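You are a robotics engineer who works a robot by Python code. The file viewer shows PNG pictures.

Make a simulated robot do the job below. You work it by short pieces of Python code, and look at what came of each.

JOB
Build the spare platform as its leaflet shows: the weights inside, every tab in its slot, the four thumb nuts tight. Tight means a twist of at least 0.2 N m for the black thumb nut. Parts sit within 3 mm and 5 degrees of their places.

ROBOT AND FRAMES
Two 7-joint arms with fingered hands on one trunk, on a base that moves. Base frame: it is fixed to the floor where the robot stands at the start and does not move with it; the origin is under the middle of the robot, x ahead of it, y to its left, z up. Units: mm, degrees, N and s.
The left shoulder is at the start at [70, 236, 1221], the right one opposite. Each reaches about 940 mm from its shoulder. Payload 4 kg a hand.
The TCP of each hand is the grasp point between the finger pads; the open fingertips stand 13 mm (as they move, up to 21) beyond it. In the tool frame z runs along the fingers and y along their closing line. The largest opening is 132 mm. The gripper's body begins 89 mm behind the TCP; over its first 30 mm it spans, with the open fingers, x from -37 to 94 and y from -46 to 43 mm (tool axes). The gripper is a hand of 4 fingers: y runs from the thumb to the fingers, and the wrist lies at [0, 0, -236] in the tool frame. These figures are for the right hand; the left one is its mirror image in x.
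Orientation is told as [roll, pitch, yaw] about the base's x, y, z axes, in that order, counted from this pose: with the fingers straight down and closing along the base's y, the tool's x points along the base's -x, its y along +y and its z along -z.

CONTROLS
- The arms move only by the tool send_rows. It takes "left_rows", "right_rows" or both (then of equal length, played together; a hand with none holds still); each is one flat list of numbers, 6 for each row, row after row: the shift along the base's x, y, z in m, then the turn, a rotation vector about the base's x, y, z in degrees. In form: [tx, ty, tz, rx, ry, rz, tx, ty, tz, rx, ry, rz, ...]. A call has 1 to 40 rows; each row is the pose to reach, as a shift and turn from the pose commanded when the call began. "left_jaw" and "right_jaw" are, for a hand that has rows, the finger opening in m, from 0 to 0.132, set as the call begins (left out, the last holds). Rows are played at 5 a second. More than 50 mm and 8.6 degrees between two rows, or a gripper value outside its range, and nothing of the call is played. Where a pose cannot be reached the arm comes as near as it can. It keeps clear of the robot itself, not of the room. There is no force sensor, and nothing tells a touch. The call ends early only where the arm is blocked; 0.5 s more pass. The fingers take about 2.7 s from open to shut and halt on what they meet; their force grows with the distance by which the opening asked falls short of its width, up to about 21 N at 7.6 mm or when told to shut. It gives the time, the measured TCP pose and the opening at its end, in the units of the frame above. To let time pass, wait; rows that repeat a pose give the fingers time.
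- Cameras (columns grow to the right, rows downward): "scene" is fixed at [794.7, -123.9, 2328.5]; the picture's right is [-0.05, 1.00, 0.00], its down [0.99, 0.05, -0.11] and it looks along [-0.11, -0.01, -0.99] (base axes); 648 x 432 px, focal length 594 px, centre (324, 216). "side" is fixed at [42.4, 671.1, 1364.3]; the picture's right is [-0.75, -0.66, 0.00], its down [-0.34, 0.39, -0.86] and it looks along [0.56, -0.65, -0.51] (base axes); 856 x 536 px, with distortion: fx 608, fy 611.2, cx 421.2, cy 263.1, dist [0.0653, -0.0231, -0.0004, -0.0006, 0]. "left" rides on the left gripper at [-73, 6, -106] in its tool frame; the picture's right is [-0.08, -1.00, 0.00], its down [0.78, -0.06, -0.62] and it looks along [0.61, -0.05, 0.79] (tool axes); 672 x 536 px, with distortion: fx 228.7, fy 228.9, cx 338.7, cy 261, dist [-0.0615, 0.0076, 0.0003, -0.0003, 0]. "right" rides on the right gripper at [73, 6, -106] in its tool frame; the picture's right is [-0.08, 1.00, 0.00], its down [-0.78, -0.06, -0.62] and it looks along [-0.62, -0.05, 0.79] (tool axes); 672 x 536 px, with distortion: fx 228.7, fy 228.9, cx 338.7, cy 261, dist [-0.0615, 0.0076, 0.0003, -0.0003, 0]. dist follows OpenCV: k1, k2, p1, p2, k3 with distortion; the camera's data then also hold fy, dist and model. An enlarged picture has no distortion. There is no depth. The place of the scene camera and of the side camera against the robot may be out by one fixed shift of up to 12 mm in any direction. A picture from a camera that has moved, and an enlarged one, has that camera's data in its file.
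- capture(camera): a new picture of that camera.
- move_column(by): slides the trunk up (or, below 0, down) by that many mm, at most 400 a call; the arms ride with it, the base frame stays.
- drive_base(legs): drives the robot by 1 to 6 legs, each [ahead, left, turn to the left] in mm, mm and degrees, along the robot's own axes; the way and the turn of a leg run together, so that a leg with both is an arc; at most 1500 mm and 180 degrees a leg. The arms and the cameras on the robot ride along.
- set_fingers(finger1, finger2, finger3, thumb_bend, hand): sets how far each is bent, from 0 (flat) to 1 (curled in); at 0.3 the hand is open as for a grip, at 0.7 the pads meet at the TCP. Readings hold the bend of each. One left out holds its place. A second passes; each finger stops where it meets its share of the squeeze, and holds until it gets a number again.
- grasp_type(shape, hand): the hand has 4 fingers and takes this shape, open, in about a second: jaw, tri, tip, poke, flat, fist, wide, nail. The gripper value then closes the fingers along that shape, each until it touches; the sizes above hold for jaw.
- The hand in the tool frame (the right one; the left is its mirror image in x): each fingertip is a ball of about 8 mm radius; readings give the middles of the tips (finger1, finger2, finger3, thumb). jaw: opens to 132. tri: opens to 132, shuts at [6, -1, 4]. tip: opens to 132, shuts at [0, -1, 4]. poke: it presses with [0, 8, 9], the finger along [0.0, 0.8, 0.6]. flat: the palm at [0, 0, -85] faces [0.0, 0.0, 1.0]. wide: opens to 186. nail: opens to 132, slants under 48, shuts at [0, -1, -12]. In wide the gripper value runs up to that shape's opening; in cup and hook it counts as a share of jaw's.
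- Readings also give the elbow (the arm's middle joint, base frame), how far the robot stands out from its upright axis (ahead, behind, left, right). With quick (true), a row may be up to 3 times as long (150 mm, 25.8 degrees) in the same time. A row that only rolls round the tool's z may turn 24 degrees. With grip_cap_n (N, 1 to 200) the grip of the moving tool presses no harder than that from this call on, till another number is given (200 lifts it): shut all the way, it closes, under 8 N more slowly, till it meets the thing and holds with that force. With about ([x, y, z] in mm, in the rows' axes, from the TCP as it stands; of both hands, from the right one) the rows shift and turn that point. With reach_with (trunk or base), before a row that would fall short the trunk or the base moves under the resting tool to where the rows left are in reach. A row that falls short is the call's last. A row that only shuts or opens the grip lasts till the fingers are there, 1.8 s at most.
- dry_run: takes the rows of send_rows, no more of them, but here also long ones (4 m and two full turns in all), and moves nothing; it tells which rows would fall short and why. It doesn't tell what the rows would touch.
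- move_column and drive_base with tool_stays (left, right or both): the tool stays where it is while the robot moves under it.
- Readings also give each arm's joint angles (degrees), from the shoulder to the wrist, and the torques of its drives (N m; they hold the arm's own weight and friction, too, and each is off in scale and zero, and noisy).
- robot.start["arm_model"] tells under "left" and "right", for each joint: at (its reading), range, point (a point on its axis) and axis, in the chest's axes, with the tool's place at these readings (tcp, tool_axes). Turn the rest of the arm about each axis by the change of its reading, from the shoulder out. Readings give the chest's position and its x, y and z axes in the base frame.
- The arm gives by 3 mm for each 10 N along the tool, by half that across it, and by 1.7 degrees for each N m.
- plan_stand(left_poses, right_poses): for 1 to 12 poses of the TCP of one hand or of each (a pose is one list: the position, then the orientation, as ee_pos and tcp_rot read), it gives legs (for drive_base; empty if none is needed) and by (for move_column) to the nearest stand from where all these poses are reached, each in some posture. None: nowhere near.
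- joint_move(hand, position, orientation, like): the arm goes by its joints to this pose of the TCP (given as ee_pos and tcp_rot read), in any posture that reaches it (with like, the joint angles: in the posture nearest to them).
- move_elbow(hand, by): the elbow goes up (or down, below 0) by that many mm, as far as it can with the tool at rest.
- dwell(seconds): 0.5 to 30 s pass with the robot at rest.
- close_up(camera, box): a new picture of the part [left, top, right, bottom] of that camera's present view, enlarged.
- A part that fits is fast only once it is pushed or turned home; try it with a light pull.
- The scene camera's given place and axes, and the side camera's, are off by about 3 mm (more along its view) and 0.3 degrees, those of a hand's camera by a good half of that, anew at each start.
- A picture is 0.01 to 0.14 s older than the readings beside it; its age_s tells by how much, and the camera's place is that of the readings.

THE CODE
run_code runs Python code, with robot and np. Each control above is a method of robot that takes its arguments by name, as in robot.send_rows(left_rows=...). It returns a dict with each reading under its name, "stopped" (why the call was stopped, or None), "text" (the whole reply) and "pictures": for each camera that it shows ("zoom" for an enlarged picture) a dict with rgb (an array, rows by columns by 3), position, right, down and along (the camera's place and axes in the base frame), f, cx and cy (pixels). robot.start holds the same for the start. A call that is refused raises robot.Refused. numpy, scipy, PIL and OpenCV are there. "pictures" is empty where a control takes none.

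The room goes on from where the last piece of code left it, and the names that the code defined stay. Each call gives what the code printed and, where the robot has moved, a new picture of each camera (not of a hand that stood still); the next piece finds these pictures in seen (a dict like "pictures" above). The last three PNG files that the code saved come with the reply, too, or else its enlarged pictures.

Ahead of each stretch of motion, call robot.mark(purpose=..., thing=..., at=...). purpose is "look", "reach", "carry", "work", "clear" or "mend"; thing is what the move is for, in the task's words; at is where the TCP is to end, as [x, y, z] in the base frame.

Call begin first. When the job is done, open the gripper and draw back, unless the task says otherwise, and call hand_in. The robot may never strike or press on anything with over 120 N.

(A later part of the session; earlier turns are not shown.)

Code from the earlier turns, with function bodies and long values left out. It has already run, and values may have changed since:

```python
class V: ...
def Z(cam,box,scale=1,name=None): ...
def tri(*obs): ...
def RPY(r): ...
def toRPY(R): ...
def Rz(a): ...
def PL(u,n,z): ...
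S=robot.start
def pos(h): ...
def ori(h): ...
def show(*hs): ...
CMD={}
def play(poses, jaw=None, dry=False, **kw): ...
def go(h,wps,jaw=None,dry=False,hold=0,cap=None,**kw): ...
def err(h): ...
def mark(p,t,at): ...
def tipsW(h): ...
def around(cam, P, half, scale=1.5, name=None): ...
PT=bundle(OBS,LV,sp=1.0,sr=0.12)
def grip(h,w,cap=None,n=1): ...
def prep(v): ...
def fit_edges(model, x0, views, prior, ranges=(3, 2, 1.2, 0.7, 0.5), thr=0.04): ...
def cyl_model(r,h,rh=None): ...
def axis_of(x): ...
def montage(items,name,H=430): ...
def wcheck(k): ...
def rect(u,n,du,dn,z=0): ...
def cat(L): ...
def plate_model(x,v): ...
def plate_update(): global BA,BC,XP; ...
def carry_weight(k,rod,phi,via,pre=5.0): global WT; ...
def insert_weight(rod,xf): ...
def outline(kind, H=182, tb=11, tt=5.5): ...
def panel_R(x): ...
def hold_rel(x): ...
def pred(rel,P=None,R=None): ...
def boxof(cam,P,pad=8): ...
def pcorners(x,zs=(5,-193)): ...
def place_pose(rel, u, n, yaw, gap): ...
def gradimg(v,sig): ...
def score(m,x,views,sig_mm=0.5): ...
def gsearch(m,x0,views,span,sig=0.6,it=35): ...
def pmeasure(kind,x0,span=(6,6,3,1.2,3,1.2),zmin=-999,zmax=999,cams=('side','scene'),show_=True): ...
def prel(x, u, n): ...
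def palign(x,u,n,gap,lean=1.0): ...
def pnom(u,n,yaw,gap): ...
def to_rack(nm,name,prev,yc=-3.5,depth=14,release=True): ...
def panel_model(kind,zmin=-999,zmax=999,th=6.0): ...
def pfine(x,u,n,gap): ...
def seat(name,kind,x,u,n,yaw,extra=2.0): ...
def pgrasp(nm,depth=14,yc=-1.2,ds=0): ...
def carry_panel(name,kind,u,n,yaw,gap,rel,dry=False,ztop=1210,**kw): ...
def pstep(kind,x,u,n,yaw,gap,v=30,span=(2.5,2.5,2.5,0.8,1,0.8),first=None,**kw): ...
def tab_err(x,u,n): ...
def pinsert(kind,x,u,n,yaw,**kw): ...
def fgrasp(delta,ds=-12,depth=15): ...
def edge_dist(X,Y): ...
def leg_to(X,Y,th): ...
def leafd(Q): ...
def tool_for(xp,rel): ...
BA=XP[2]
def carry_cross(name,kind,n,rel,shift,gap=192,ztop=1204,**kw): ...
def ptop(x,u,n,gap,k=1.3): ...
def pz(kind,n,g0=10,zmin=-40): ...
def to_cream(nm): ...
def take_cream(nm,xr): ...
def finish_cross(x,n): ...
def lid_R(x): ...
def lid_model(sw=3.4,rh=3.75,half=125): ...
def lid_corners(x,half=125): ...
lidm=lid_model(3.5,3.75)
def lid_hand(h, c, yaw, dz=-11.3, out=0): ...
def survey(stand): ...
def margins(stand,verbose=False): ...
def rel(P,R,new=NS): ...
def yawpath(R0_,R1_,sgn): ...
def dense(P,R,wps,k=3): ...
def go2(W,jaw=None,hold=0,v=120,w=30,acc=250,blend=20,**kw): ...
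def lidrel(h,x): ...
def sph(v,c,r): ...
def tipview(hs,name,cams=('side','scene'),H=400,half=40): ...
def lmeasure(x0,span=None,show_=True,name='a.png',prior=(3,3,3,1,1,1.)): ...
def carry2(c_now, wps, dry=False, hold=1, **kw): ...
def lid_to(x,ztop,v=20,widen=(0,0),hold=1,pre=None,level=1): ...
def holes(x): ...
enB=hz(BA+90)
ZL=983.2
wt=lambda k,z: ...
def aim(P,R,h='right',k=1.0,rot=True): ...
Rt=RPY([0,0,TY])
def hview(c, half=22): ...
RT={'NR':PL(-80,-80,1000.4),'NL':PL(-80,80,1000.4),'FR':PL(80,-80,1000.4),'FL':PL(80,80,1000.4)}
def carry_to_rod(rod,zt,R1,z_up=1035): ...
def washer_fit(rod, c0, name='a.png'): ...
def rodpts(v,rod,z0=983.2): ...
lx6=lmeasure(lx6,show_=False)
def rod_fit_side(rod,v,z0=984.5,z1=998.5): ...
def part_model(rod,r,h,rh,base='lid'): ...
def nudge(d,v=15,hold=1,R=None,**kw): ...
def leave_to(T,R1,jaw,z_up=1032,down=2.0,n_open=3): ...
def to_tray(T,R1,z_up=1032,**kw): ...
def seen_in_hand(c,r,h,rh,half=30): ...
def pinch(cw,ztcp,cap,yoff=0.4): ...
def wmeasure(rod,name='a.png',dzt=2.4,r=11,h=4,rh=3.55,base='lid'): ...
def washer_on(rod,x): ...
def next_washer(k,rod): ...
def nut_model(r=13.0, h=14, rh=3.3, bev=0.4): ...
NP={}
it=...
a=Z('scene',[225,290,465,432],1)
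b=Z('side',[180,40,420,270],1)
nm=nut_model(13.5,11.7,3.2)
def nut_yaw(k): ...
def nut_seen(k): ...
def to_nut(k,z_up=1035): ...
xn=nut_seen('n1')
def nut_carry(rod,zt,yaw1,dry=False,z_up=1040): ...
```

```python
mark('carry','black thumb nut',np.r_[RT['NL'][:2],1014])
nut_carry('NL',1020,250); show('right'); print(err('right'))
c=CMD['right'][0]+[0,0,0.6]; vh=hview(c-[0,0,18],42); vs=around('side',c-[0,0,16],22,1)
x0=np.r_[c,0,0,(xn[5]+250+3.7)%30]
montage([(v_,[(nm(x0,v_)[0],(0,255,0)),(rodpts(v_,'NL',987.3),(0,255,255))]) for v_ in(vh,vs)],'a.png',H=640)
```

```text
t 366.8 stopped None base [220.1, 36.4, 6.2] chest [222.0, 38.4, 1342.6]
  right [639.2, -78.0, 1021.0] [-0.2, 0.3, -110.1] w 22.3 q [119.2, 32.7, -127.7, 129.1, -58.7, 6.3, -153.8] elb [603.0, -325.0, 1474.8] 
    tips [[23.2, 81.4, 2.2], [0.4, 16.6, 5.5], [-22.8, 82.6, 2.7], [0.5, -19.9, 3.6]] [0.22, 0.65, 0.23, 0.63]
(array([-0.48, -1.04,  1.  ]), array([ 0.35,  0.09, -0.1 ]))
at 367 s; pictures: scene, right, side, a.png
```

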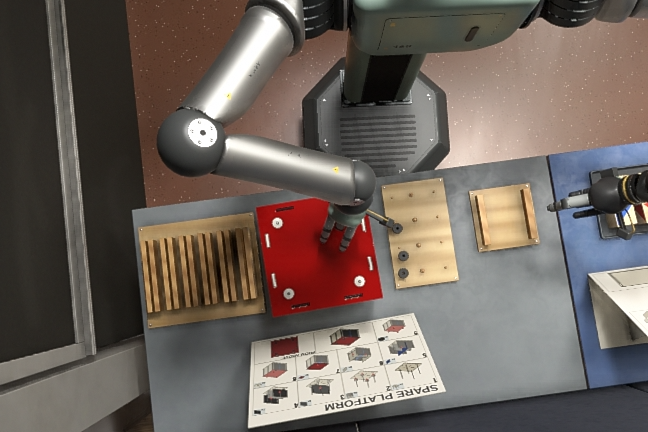

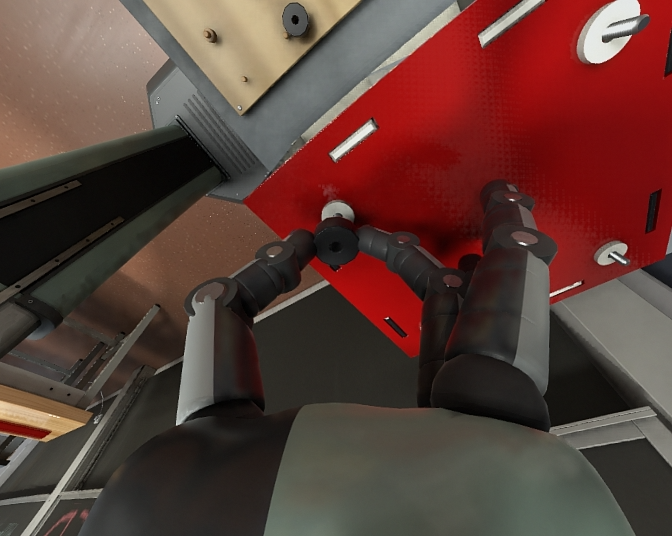

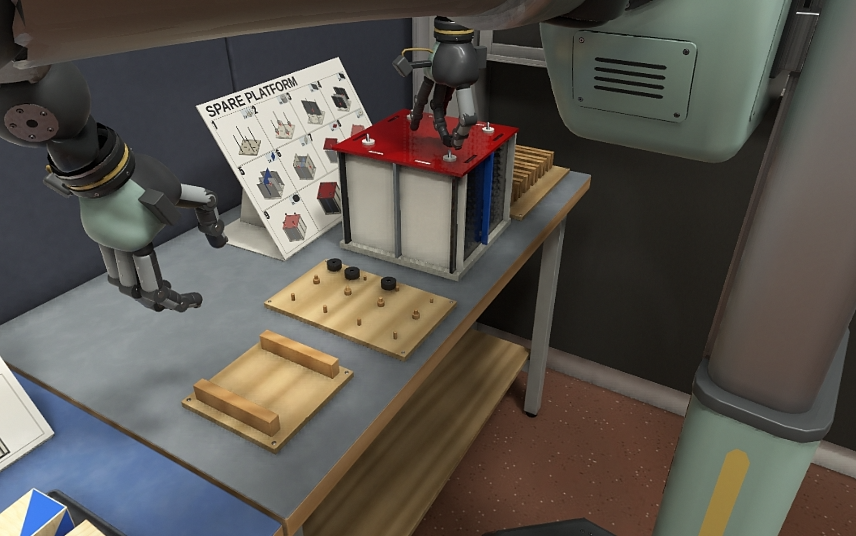

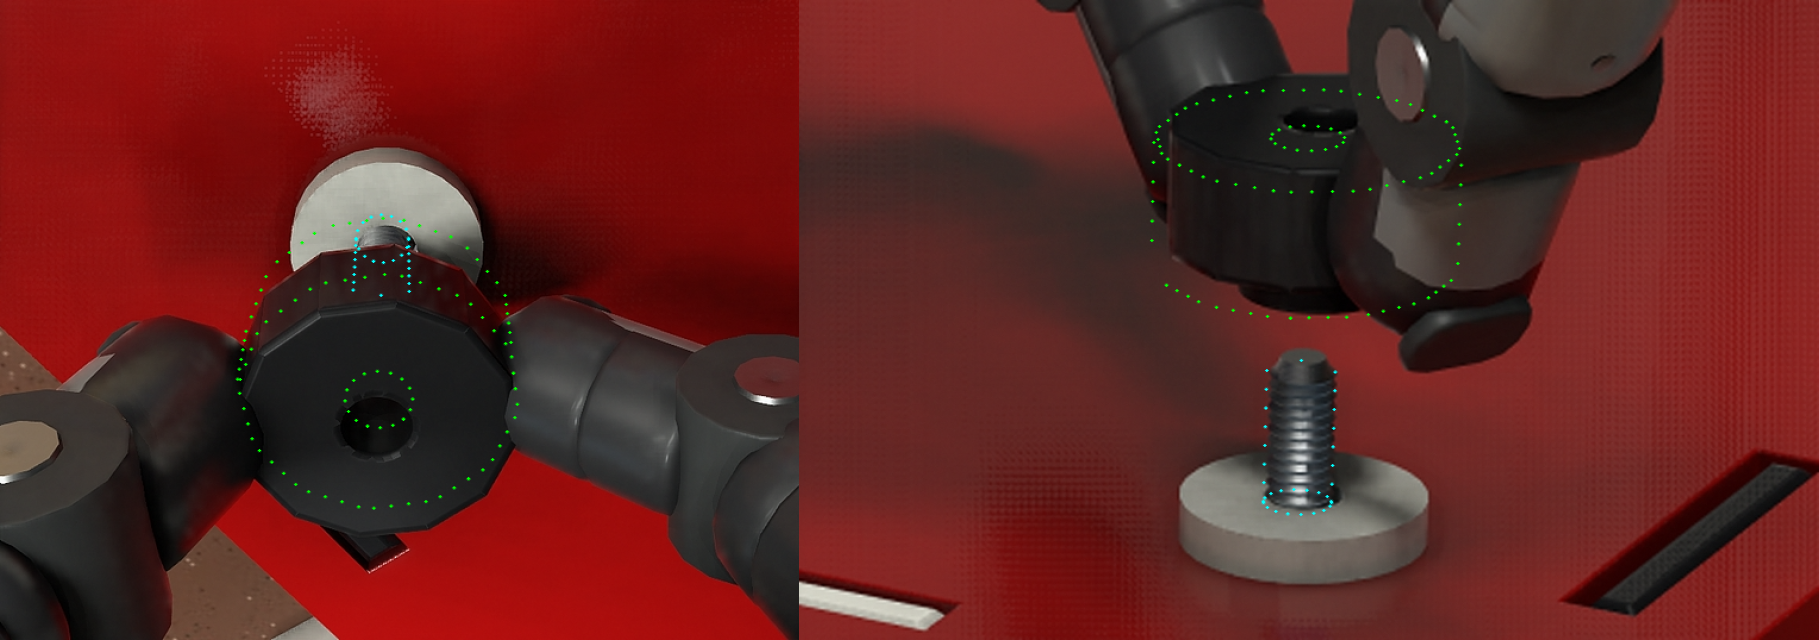

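```python
def hand_on_lid(rod,half=75):
    # the hand camera's true place, from the lid's slots and edges near the rod
    c=np.r_[RT[rod][:2],ZL]; v=hview(c,half); v=V.__new__(V) if False else v
    P0,T0=lidm(lx6,v); keep=np.linalg.norm(P0[:,:2]-c[:2],axis=1); keep=(keep>20)&(keep<95); P0,T0=P0[keep],T0[keep]
    p=v.proj(P0); H,W=v.rgb.shape[:2]; k=(p[:,0]>12)&(p[:,0]<W-12)&(p[:,1]>12)&(p[:,1]<H-12); P0,T0=P0[k],T0[k]
    m=lambda s,v:(P0+s,T0)
    s=gsearch(m,[0,0,0],[v],(3,3,2),it=15,sig=0.5); s,info=fit_edges(m,s,[v],np.array([2,2,1.]),ranges=(1,0.7))
    return s,info,v,P0+s
def nmeasure(rod,name='a.png',ang=None,ztop=None,free_tilt=3):
    c=np.r_[CMD['right'][0][:2],CMD['right'][0][2]+1.5 if ztop is None else ztop]
    vh=hview(c-[0,0,12],40); vs=around('side',c-[0,0,14],20,1)
    wc=np.r_[RT[rod][:2],987.4]; cw_=cyl_model(11,4)
    xs,_=fit_edges(cw_,np.r_[wc,0,0],[vs],np.array([.35,.35,.3,.01,.01]),ranges=(1,0.6)); wc=xs[:3]
    d=vh.pose()[0]-wc; a0=np.arctan2(d[1],d[0]); t=a0+np.linspace(-1.25,1.25,24); U=np.c_[np.cos(t),np.sin(t),0*t]; Tn=np.c_[-np.sin(t),np.cos(t),0*t]
    WA=(np.vstack([wc+11*U,wc-[0,0,4]+11*U[3:-3]]),np.vstack([Tn,Tn[3:-3]]))
    mb=lambda s,v:(WA[0]+[s[0],s[1],0],WA[1])
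    s=gsearch(mb,[0,0],[vh],(3.5,3.5),it=15,sig=0.4); s,_=fit_edges(mb,s,[vh],np.array([2,2.]),ranges=(0.8,0.5))
    def m(x,v):
        P,T=nm(x,v)
        return (P+[s[0],s[1],0],T) if v.cam=='hand' else (P,T)
    x=gsearch(m,np.r_[c,0,0,15],[vh,vs],(3,3,3,free_tilt,free_tilt,15),it=30,sig=0.4)
    x,info=fit_edges(m,x,[vh,vs],np.array([1,1,1,2,2,5.]),ranges=(0.7,0.5))
    bot=x[:3]-axis_of(x)*15
    print(rod,'nut foot - rod',np.round(bot[:2]-RT[rod][:2],2),'top - rod',np.round(x[:2]-RT[rod][:2],2),'top z',round(x[2],2),'gap',round(bot[2]-1000.4,2),'tilt',np.round(x[3:5],1),'corner',round(x[5]%30,1),'washer',np.round(wc-RT[rod],2),'cam shift',np.round(s,2),'in hand',np.round((x[:3]+[s[0],s[1],0]-pos('right'))@ori('right'),2),info)
    montage([(vh,[(m(x,vh)[0],(0,255,0)),(mb(s,vh)[0],(0,255,255))]),(vs,[(m(x,vs)[0],(0,255,0)),(cw_(xs,vs)[0],(0,255,255))])],name,H=600)
    return x
xn=nmeasure('NL')
s,info,v,P_=hand_on_lid('NL'); print(s,info); montage([(v,[(P_,(0,255,0))])],'b.png',H=536)
```

```text
NL nut foot - rod [-0.87 -1.14] top - rod [-0.86 -1.21] top z 1022.02 gap 6.62 tilt [ 0.  -0.2] corner 13.0 washer [  0.07  -0.99 -12.74] cam shift [-0.26 -0.65] in hand [-0.98 -0.33 -1.02] [('hand', 82, 96), ('side', 60, 96)]
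[-1.51 -0.35 -0.83] [('hand', 34, 60)]
at 367 s; pictures: a.png, b.png
```

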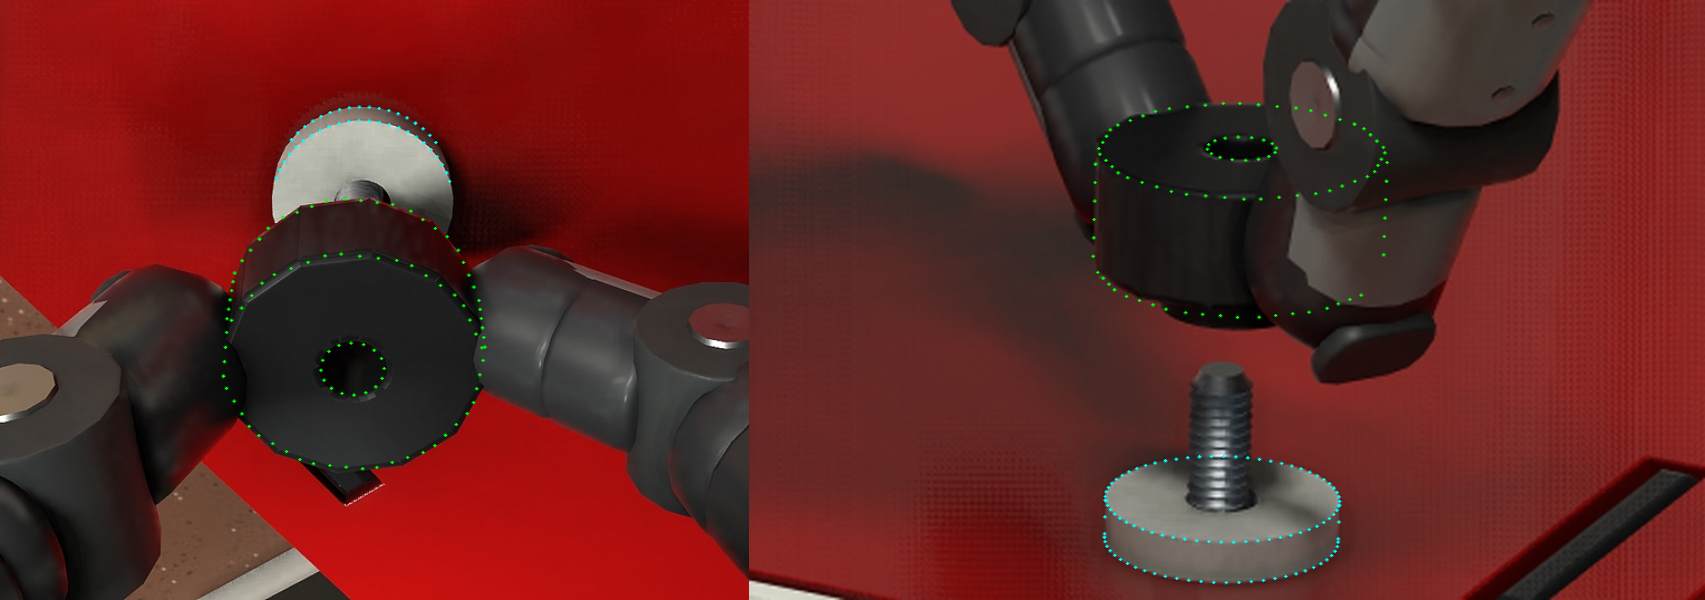

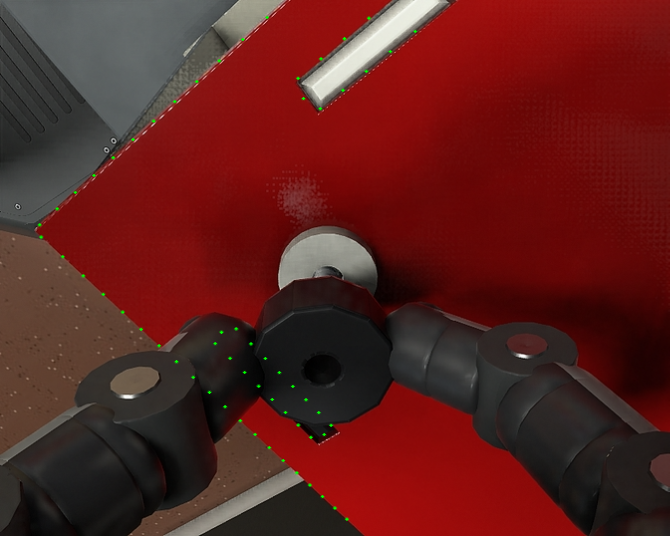

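```python
e=np.array([-0.7,-1.35]); P,R=CMD['right']
go('right',[(P+np.r_[-e,-4.5],R,10),(P+np.r_[-e,-9.3],R,6)],acc=100,blend=0.5,hold=1); show('right'); print(err('right'),S['right_joint torques'])
xn2=nmeasure('NL',ztop=xn[2]-8.5)
```

```text
t 368.5 stopped None base [220.1, 36.4, 6.2] chest [221.7, 38.8, 1342.7]
  right [641.2, -75.5, 1013.9] [-0.1, 0.3, -110.2] w 22.9 q [117.9, 32.1, -127.9, 128.2, -58.3, 5.3, -154.0] elb [608.8, -321.9, 1473.6] 
    tips [[23.2, 81.4, 2.2], [0.4, 16.6, 5.5], [-22.8, 82.6, 2.7], [0.5, -19.9, 3.6]] [0.22, 0.65, 0.23, 0.62]
(array([0.82, 0.11, 3.2 ]), array([ 0.32, -0.01, -0.2 ])) [21.1, -1.73, 5.03, -1.89, -0.33, -0.18, -0.04]
NL nut foot - rod [1.11 1.45] top - rod [1.75 2.56] top z 1015.13 gap -0.21 tilt [2.5 4.3] corner 21.9 washer [  0.05  -0.98 -12.73] cam shift [-0.68 -1.68] in hand [-0.69 -0.23 -1.24] [('hand', 79, 96), ('side', 65, 96)]
at 369 s; pictures: scene, right, side, a.png
```

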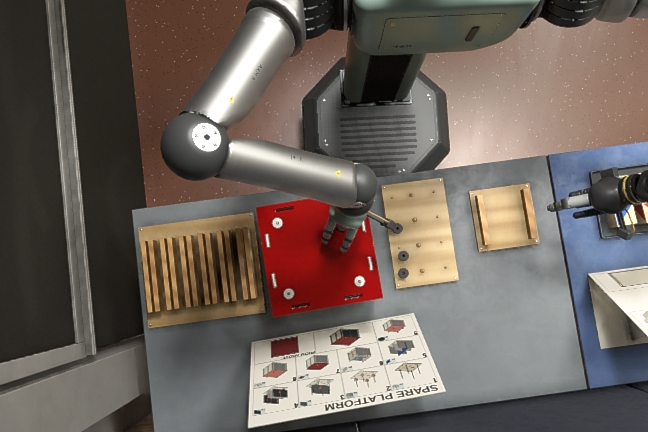

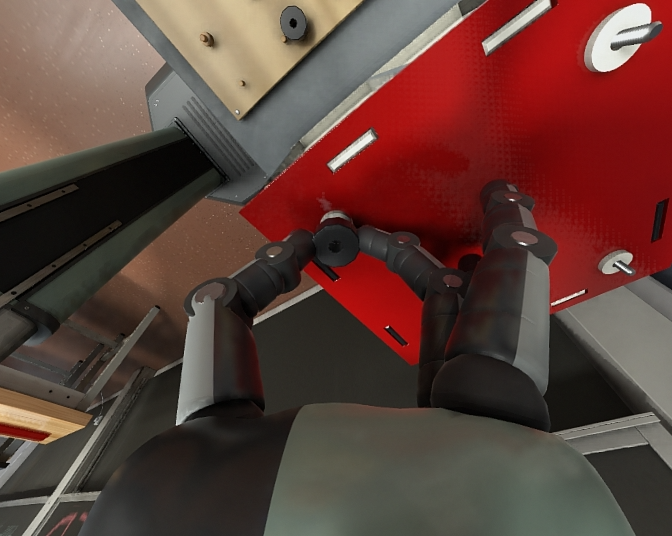

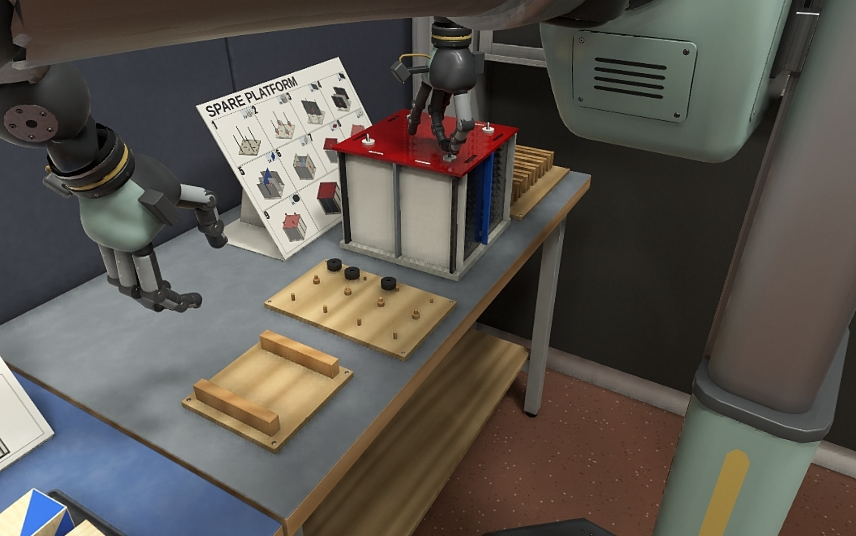

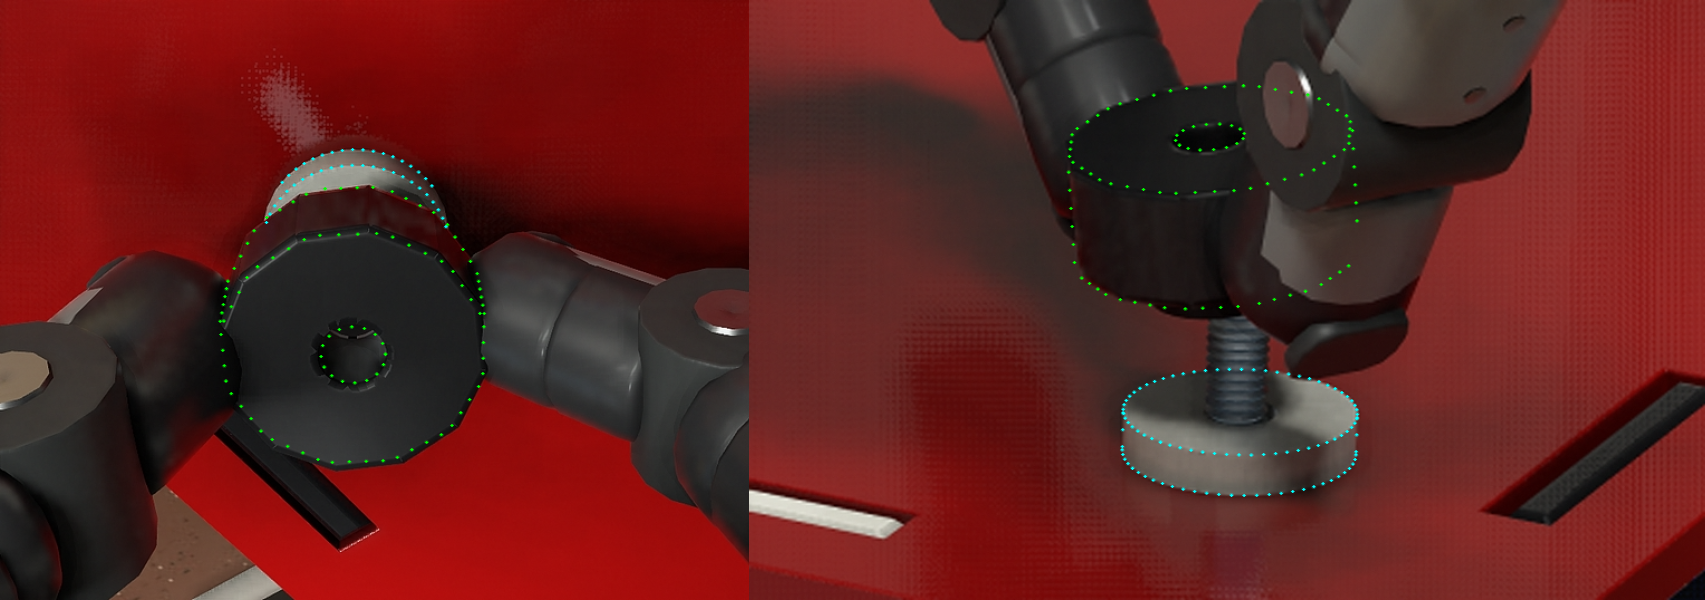

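```python
mark('mend','black thumb nut',np.r_[RT['NL'][:2],1016])
P,R=CMD['right']
go('right',[(P+[0,0,2.5],R,10),(P+[-0.5,-0.7,4.3],R,8)],acc=100,blend=0.5,hold=2); show('right'); print(err('right'),CMD['right'][0])
xn3=nmeasure('NL',free_tilt=6)
```

```text
t 369.6 stopped None base [220.1, 36.4, 6.2] chest [222.1, 38.5, 1342.6]
  right [640.2, -76.8, 1016.3] [-0.2, 0.3, -110.1] w 22.9 q [118.4, 32.3, -127.7, 128.7, -58.6, 5.7, -153.8] elb [606.6, -325.1, 1472.5] 
    tips [[23.2, 81.4, 2.2], [0.4, 16.6, 5.5], [-22.8, 82.6, 2.7], [0.5, -19.9, 3.6]] [0.22, 0.65, 0.23, 0.62]
(array([ 0.32, -0.49,  1.3 ]), array([ 0.35,  0.09, -0.1 ])) [ 639.88  -76.31 1015.  ]
NL nut foot - rod [-0.33  0.74] top - rod [-0.32  0.69] top z 1017.28 gap 1.88 tilt [ 0.1 -0.2] corner 11.1 washer [  0.03  -0.96 -12.72] cam shift [ 0.06 -1.34] in hand [-1.02 -0.45 -0.99] [('hand', 82, 96), ('side', 54, 96)]
at 370 s; pictures: scene, side, a.png
```

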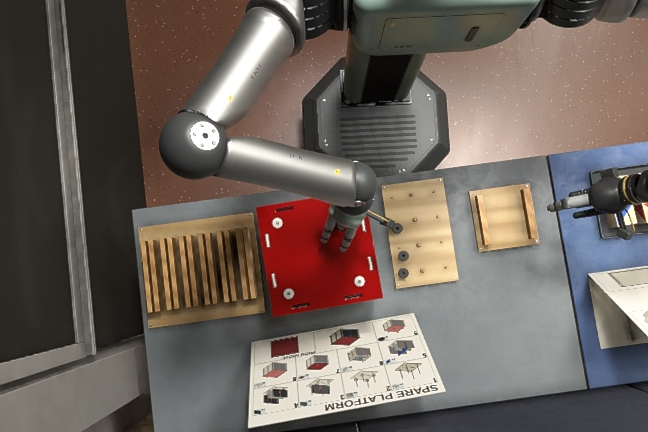

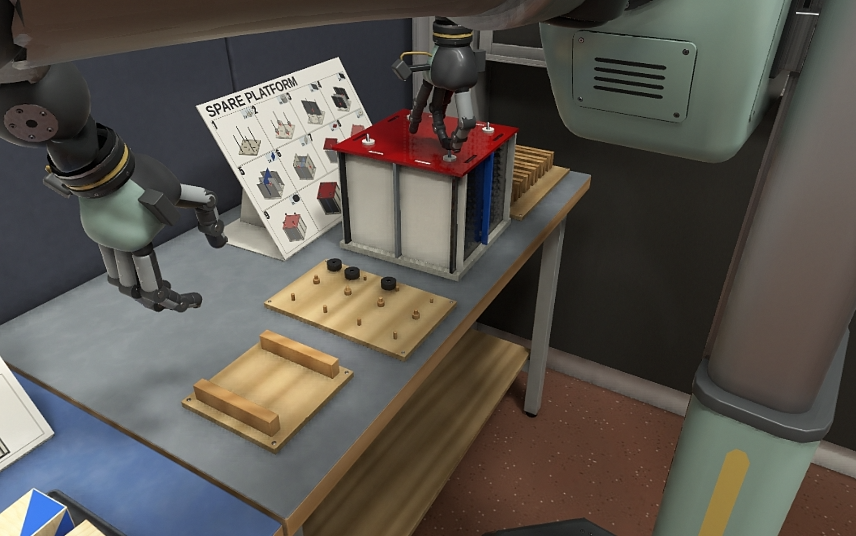

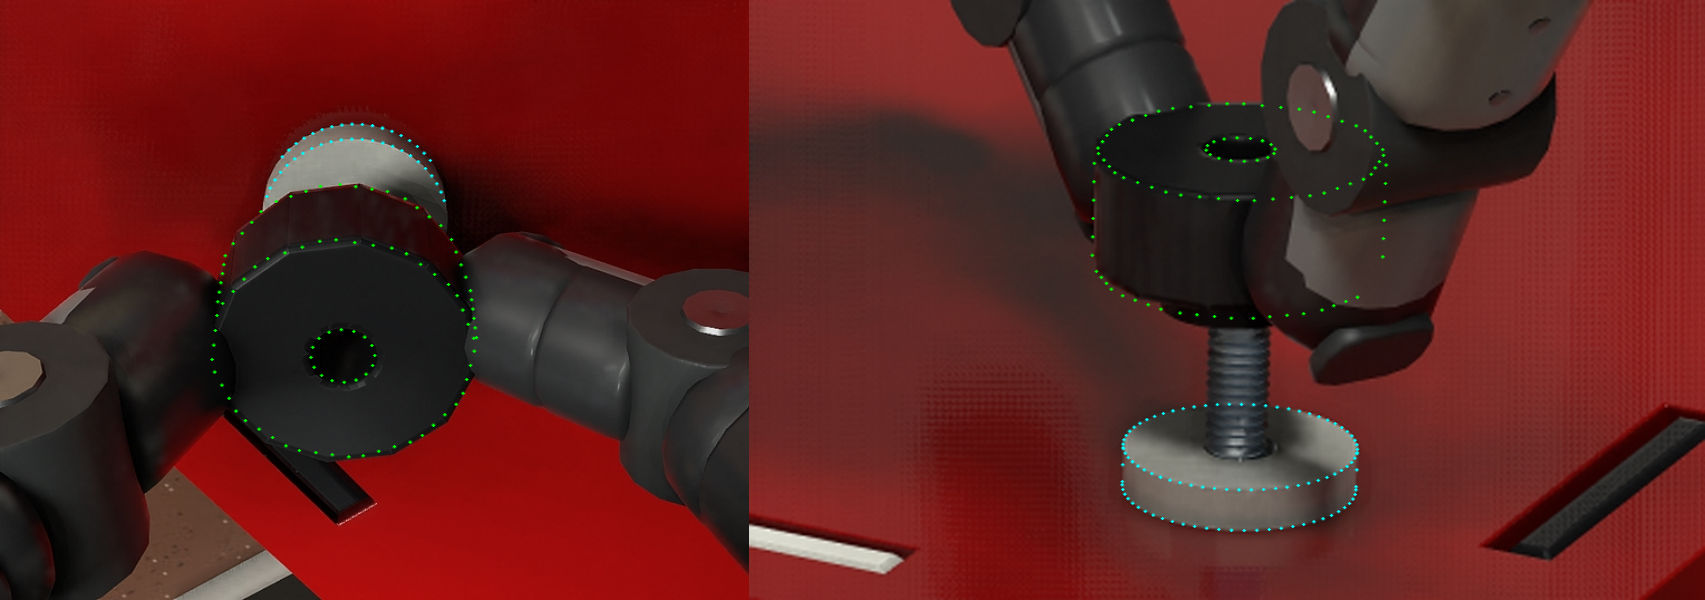

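```python
P,R=CMD['right']
go('right',[(P+[0.15,-0.55,-0.8],R,4),(P+[0.15,-0.55,-3.9],R,5)],acc=100,blend=0.3,hold=2); show('right'); print(err('right'),CMD['right'][0],S['right_joint torques'])
xn4=nmeasure('NL',free_tilt=6,ztop=1014)
```

```text
t 371.1 stopped None base [220.1, 36.4, 6.2] chest [222.1, 38.5, 1342.6]
  right [640.4, -77.0, 1012.4] [-0.2, 0.3, -110.2] w 22.9 q [117.8, 32.5, -128.1, 128.5, -58.4, 5.1, -154.2] elb [609.2, -326.3, 1470.2] 
    tips [[23.3, 78.4, 4.2], [0.4, 16.6, 5.5], [-22.7, 78.5, 3.8], [0.5, -19.9, 3.6]] [0.27, 0.65, 0.26, 0.62]
(array([ 0.37, -0.14,  1.3 ]), array([ 0.35,  0.08, -0.2 ])) [ 640.03  -76.86 1011.1 ] [22.84, -1.58, 6.14, -1.83, -0.04, -0.21, -0.03]
NL nut foot - rod [ 0.79 -0.99] top - rod [ 0.87 -1.08] top z 1013.05 gap -2.34 tilt [ 0.3 -0.3] corner 29.6 washer [  0.07  -0.99 -12.73] cam shift [-0.63 -0.04] in hand [-1.17 -0.08 -0.66] [('hand', 90, 96), ('side', 63, 96)]
at 371 s; pictures: scene, right, side, a.png
```

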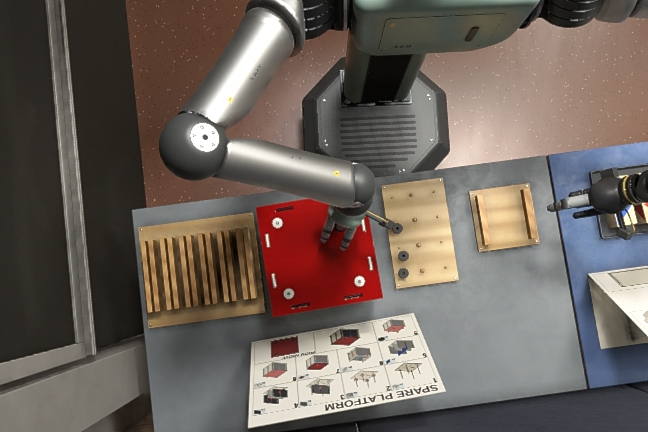

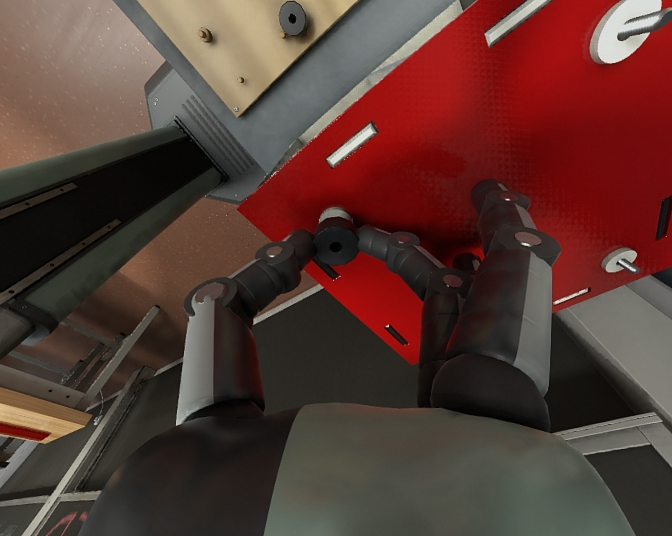

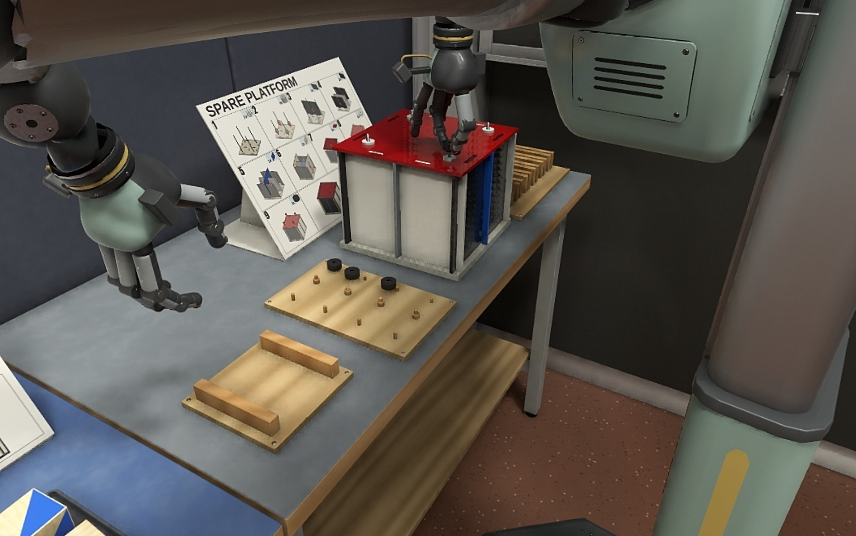

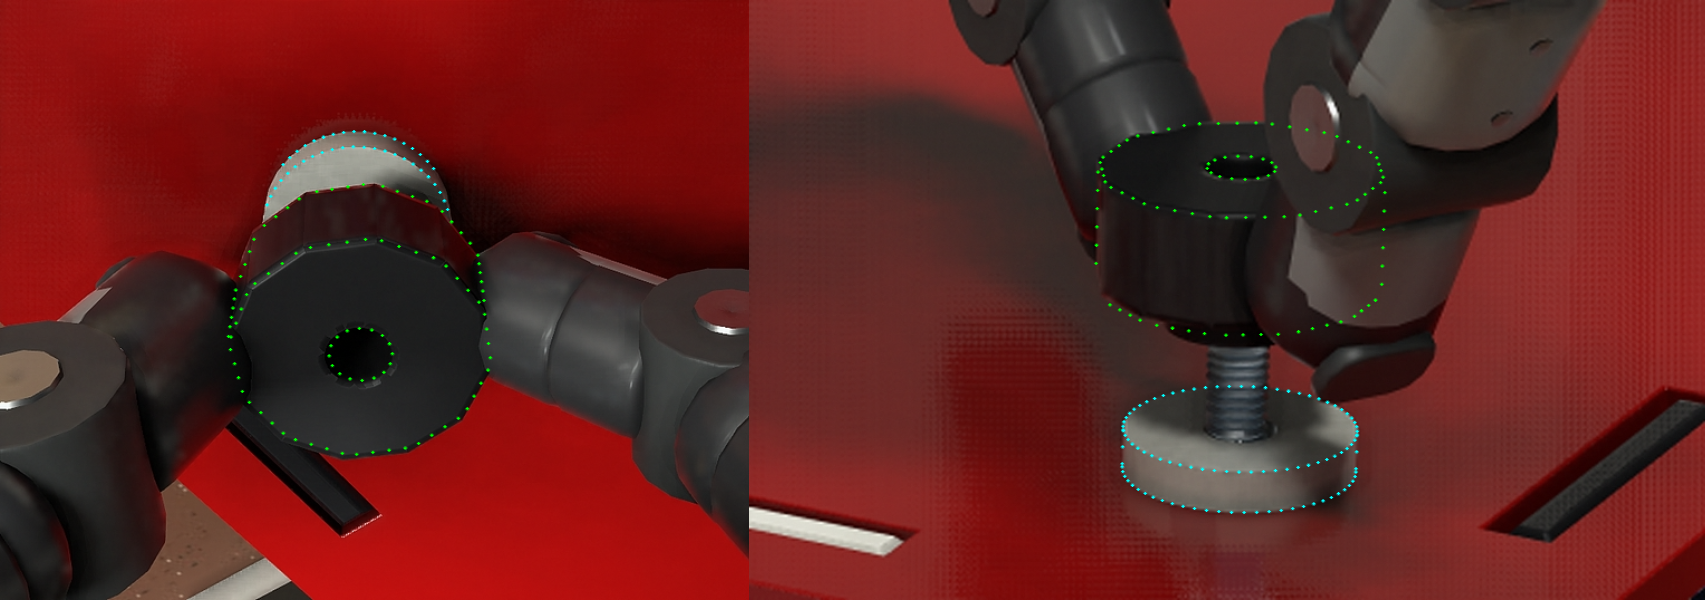

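```python
mark('work','black thumb nut',np.r_[RT['NL'][:2],1009])
YAW=250.; ecc=np.array([-0.7,-0.4,0])
AX=CMD['right'][0]+CMD['right'][1]@ecc      # commanded place of the nut's axis
def turn_about(y0,y1,z0,z1,step=8,ecc=ecc,pre=0):
    n=int(np.ceil(abs(y1-y0)/step)); ps=[]
    for k in range(0 if pre else 1,n+1):
        R=RPY([0,0,y0+(y1-y0)*k/n]); ps.append((np.r_[AX[:2],z0+(z1-z0)*k/n]-R@ecc,R))
    return ps
z0=CMD['right'][0][2]
play({'right':turn_about(250,106,z0-1.5,z0-1.9,pre=1)}); YAW=106; show('right'); print(err('right'),CMD['right'][0],S['right_joint torques'])
xn5=nmeasure('NL',free_tilt=6,ztop=1012)
```

```text
t 375.4 stopped None base [220.1, 36.4, 6.2] chest [222.6, 39.3, 1344.7]
  right [639.4, -78.5, 1010.7] [-0.3, 0.2, 105.7] w 22.3 q [111.0, 35.6, -119.8, 128.2, -66.4, 2.6, -10.9] elb [614.1, -339.5, 1439.8] 
    tips [[23.3, 78.4, 4.2], [0.4, 16.6, 5.5], [-22.7, 78.5, 3.8], [0.5, -19.9, 3.6]] [0.27, 0.65, 0.26, 0.63]
(array([ 0.18, -0.34,  1.5 ]), array([-0.11, -0.34, -0.3 ])) [ 639.22  -78.16 1009.2 ] [23.77, -0.82, 6.49, -1.21, -0.44, -0.25, -0.08]
NL nut foot - rod [ 0.28 -0.24] top - rod [ 0.35 -1.49] top z 1011.82 gap -3.53 tilt [ 0.2 -4.8] corner 8.7 washer [  0.09  -0.99 -12.73] cam shift [-0.83  0.74] in hand [-0.81 -0.02 -1.12] [('hand', 71, 96), ('side', 77, 96)]
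at 375 s; pictures: scene, right, side, a.png
```

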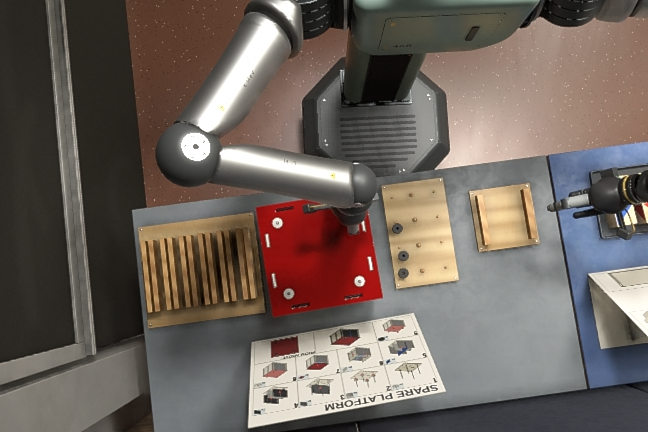

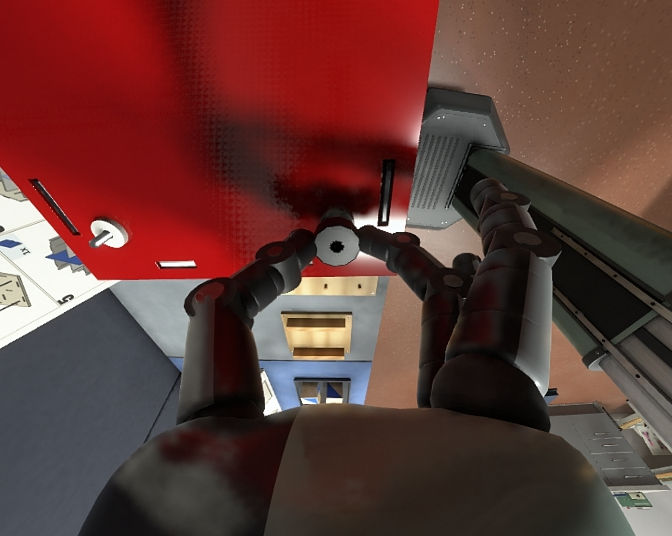

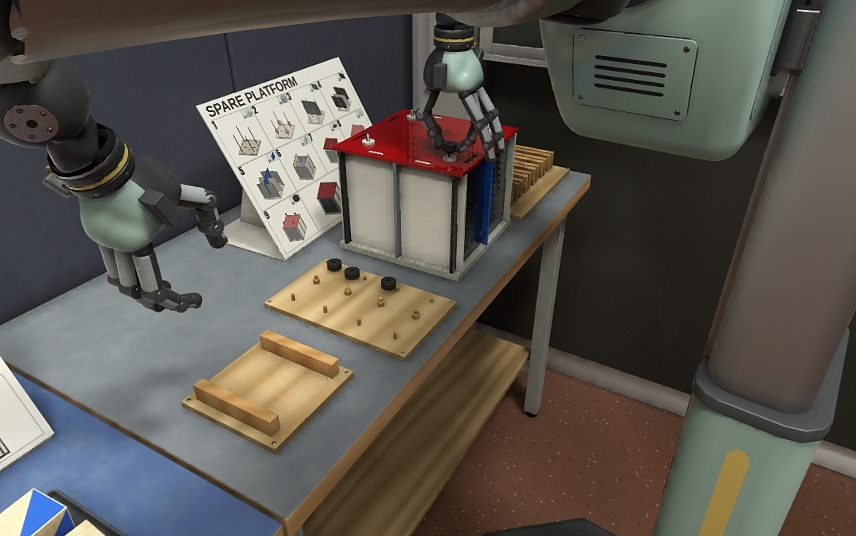

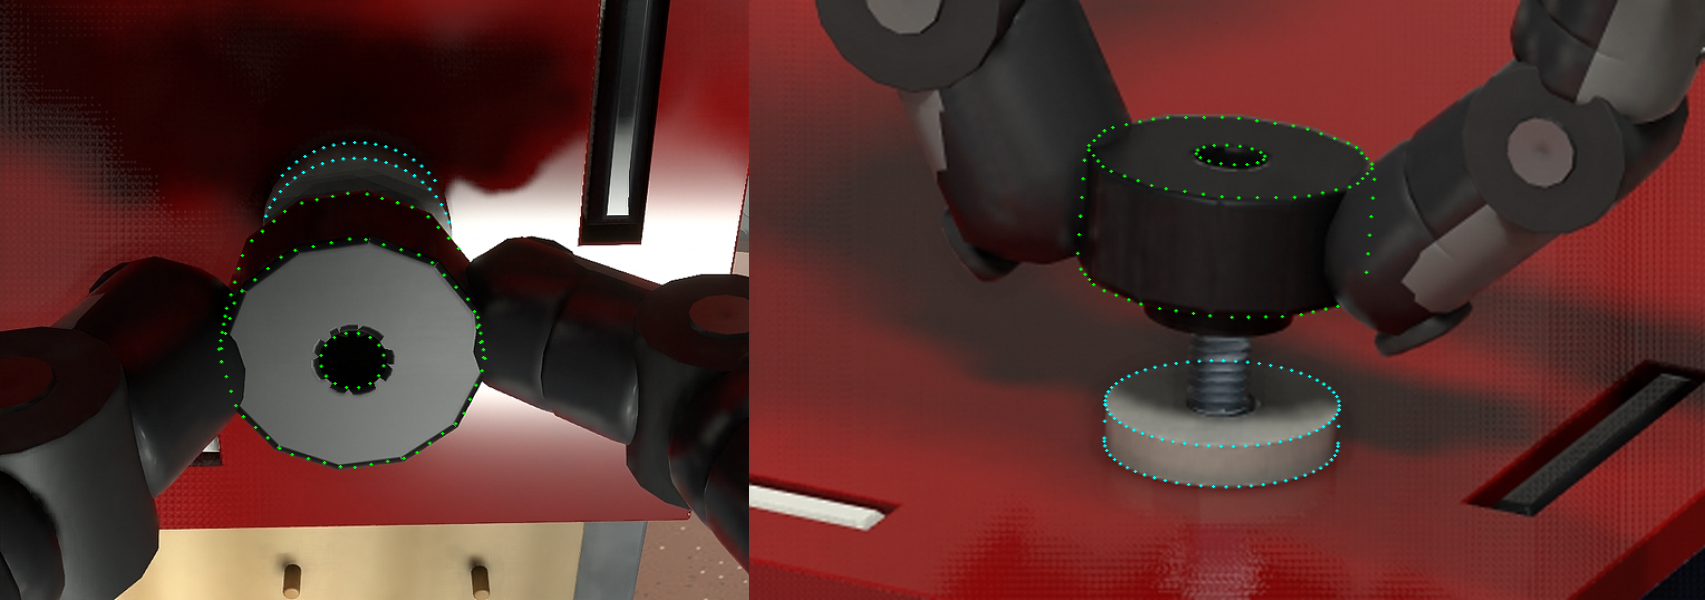

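```python
AX=AX+[0,0.6,0]; ecc=np.array([-0.13,-0.5,0]); z0=CMD['right'][0][2]
play({'right':turn_about(106,-62,z0-0.2,z0-1.0,ecc=ecc,pre=1)}); YAW=-62; show('right'); print(err('right'),CMD['right'][0],S['right_joint torques'])
xn6=nmeasure('NL',free_tilt=6,ztop=1011)
```

```text
t 380.2 stopped None base [220.1, 36.4, 6.2] chest [222.7, 38.3, 1343.9]
  right [641.8, -77.2, 1008.6] [-0.3, 0.3, -62.2] w 21.9 q [106.1, 37.4, -113.9, 126.9, -71.1, 2.3, 155.4] elb [616.4, -346.8, 1413.4] 
    tips [[23.3, 78.4, 4.2], [0.4, 16.6, 5.5], [-22.7, 78.5, 3.8], [0.5, -19.9, 3.6]] [0.27, 0.65, 0.26, 0.63]
(array([ 2.  , -0.77,  0.4 ]), array([ 0.12,  0.41, -0.2 ])) [ 639.8   -76.43 1008.2 ] [23.39, -1.37, 7.21, -0.84, 0.0, -0.33, -0.11]
NL nut foot - rod [ 1.13 -1.93] top - rod [ 2.11 -2.13] top z 1009.4 gap -5.96 tilt [ 3.8 -0.8] corner 14.2 washer [  0.09  -0.99 -12.74] cam shift [0.75 1.07] in hand [-1.07  0.26 -0.81] [('hand', 83, 96), ('side', 78, 96)]
at 380 s; pictures: scene, right, side, a.png
```

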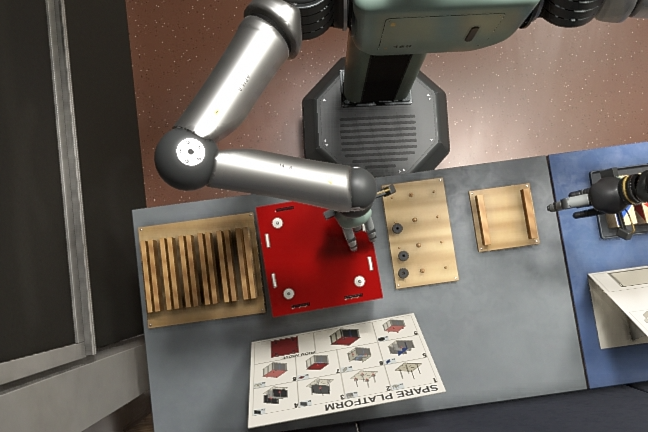

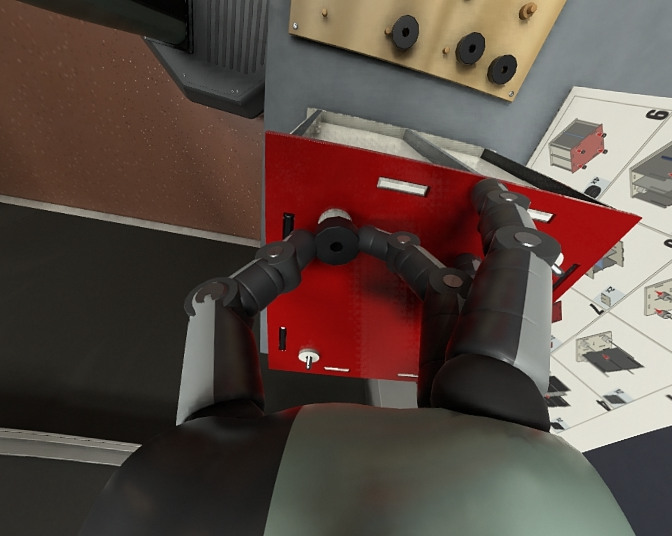

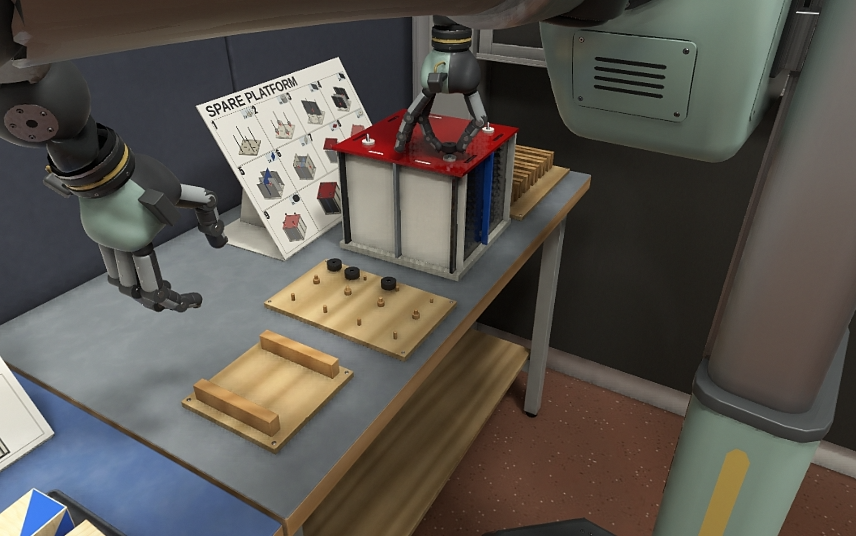

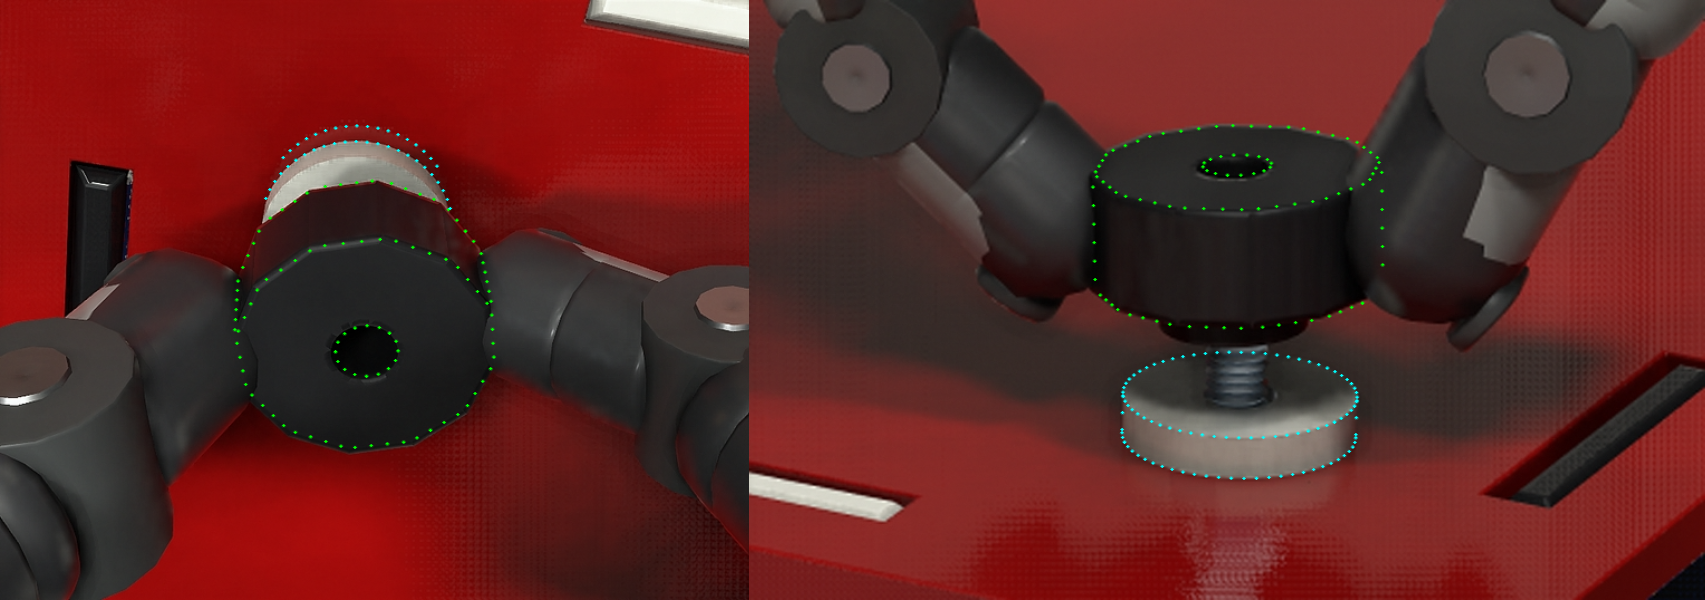

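```python
grip('right',36,n=1); show('right')
def nut_side(rod,ztop,name='a.png',free=True,hand=False):
    c=np.r_[RT[rod][:2],ztop]; vs=around('side',np.r_[c[:2],997],20,1)
    def m(x,v):   # foot on the rod's axis
        y=x.copy(); ax=axis_of(x); y[:2]=x[:2]+ax[:2]*12; return nm(y,v)
    ft=5 if free else .01
    x=gsearch(m,np.r_[c,0,0,15],[vs],(.01,.01,3,ft,ft,15),it=20,sig=0.4); x,info=fit_edges(m,x,[vs],np.array([.2,.2,1,2 if free else .01,2 if free else .01,5.]),ranges=(0.7,0.5))
    print(rod,'nut top z',round(x[2],2),'off',np.round(x[:2]-c[:2],2),'tilt',np.round(x[3:5],1),'corner',round(x[5]%30,1),info)
    items=[(vs,[(m(x,vs)[0],(0,255,0))])]
    if hand: vh=hview(x[:3]-[0,0,8],36); items.append((vh,[(m(x,vh)[0],(0,255,0))]))
    if name: montage(items,name,H=560)
    return x
xs=nut_side('NL',1010,hand=True)
```

```text
t 381.7 stopped None base [220.1, 36.4, 6.2] chest [222.9, 38.3, 1343.9]
  right [641.9, -77.1, 1008.5] [-0.4, 0.3, -61.9] w 35.9 q [106.1, 37.3, -113.9, 126.9, -71.1, 2.3, 155.2] elb [618.1, -345.1, 1413.0] 
    tips [[23.0, 100.7, -10.2], [0.1, 26.0, 5.0], [-22.5, 101.5, -11.5], [0.4, -29.3, 3.8]] [0.03, 0.59, 0.01, 0.59]
NL nut top z 1006.77 off [-0.04 -0.07] tilt [-0.9 -0.1] corner 21.4 [('side', 62, 96)]
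at 382 s; pictures: scene, right, side, a.png
```

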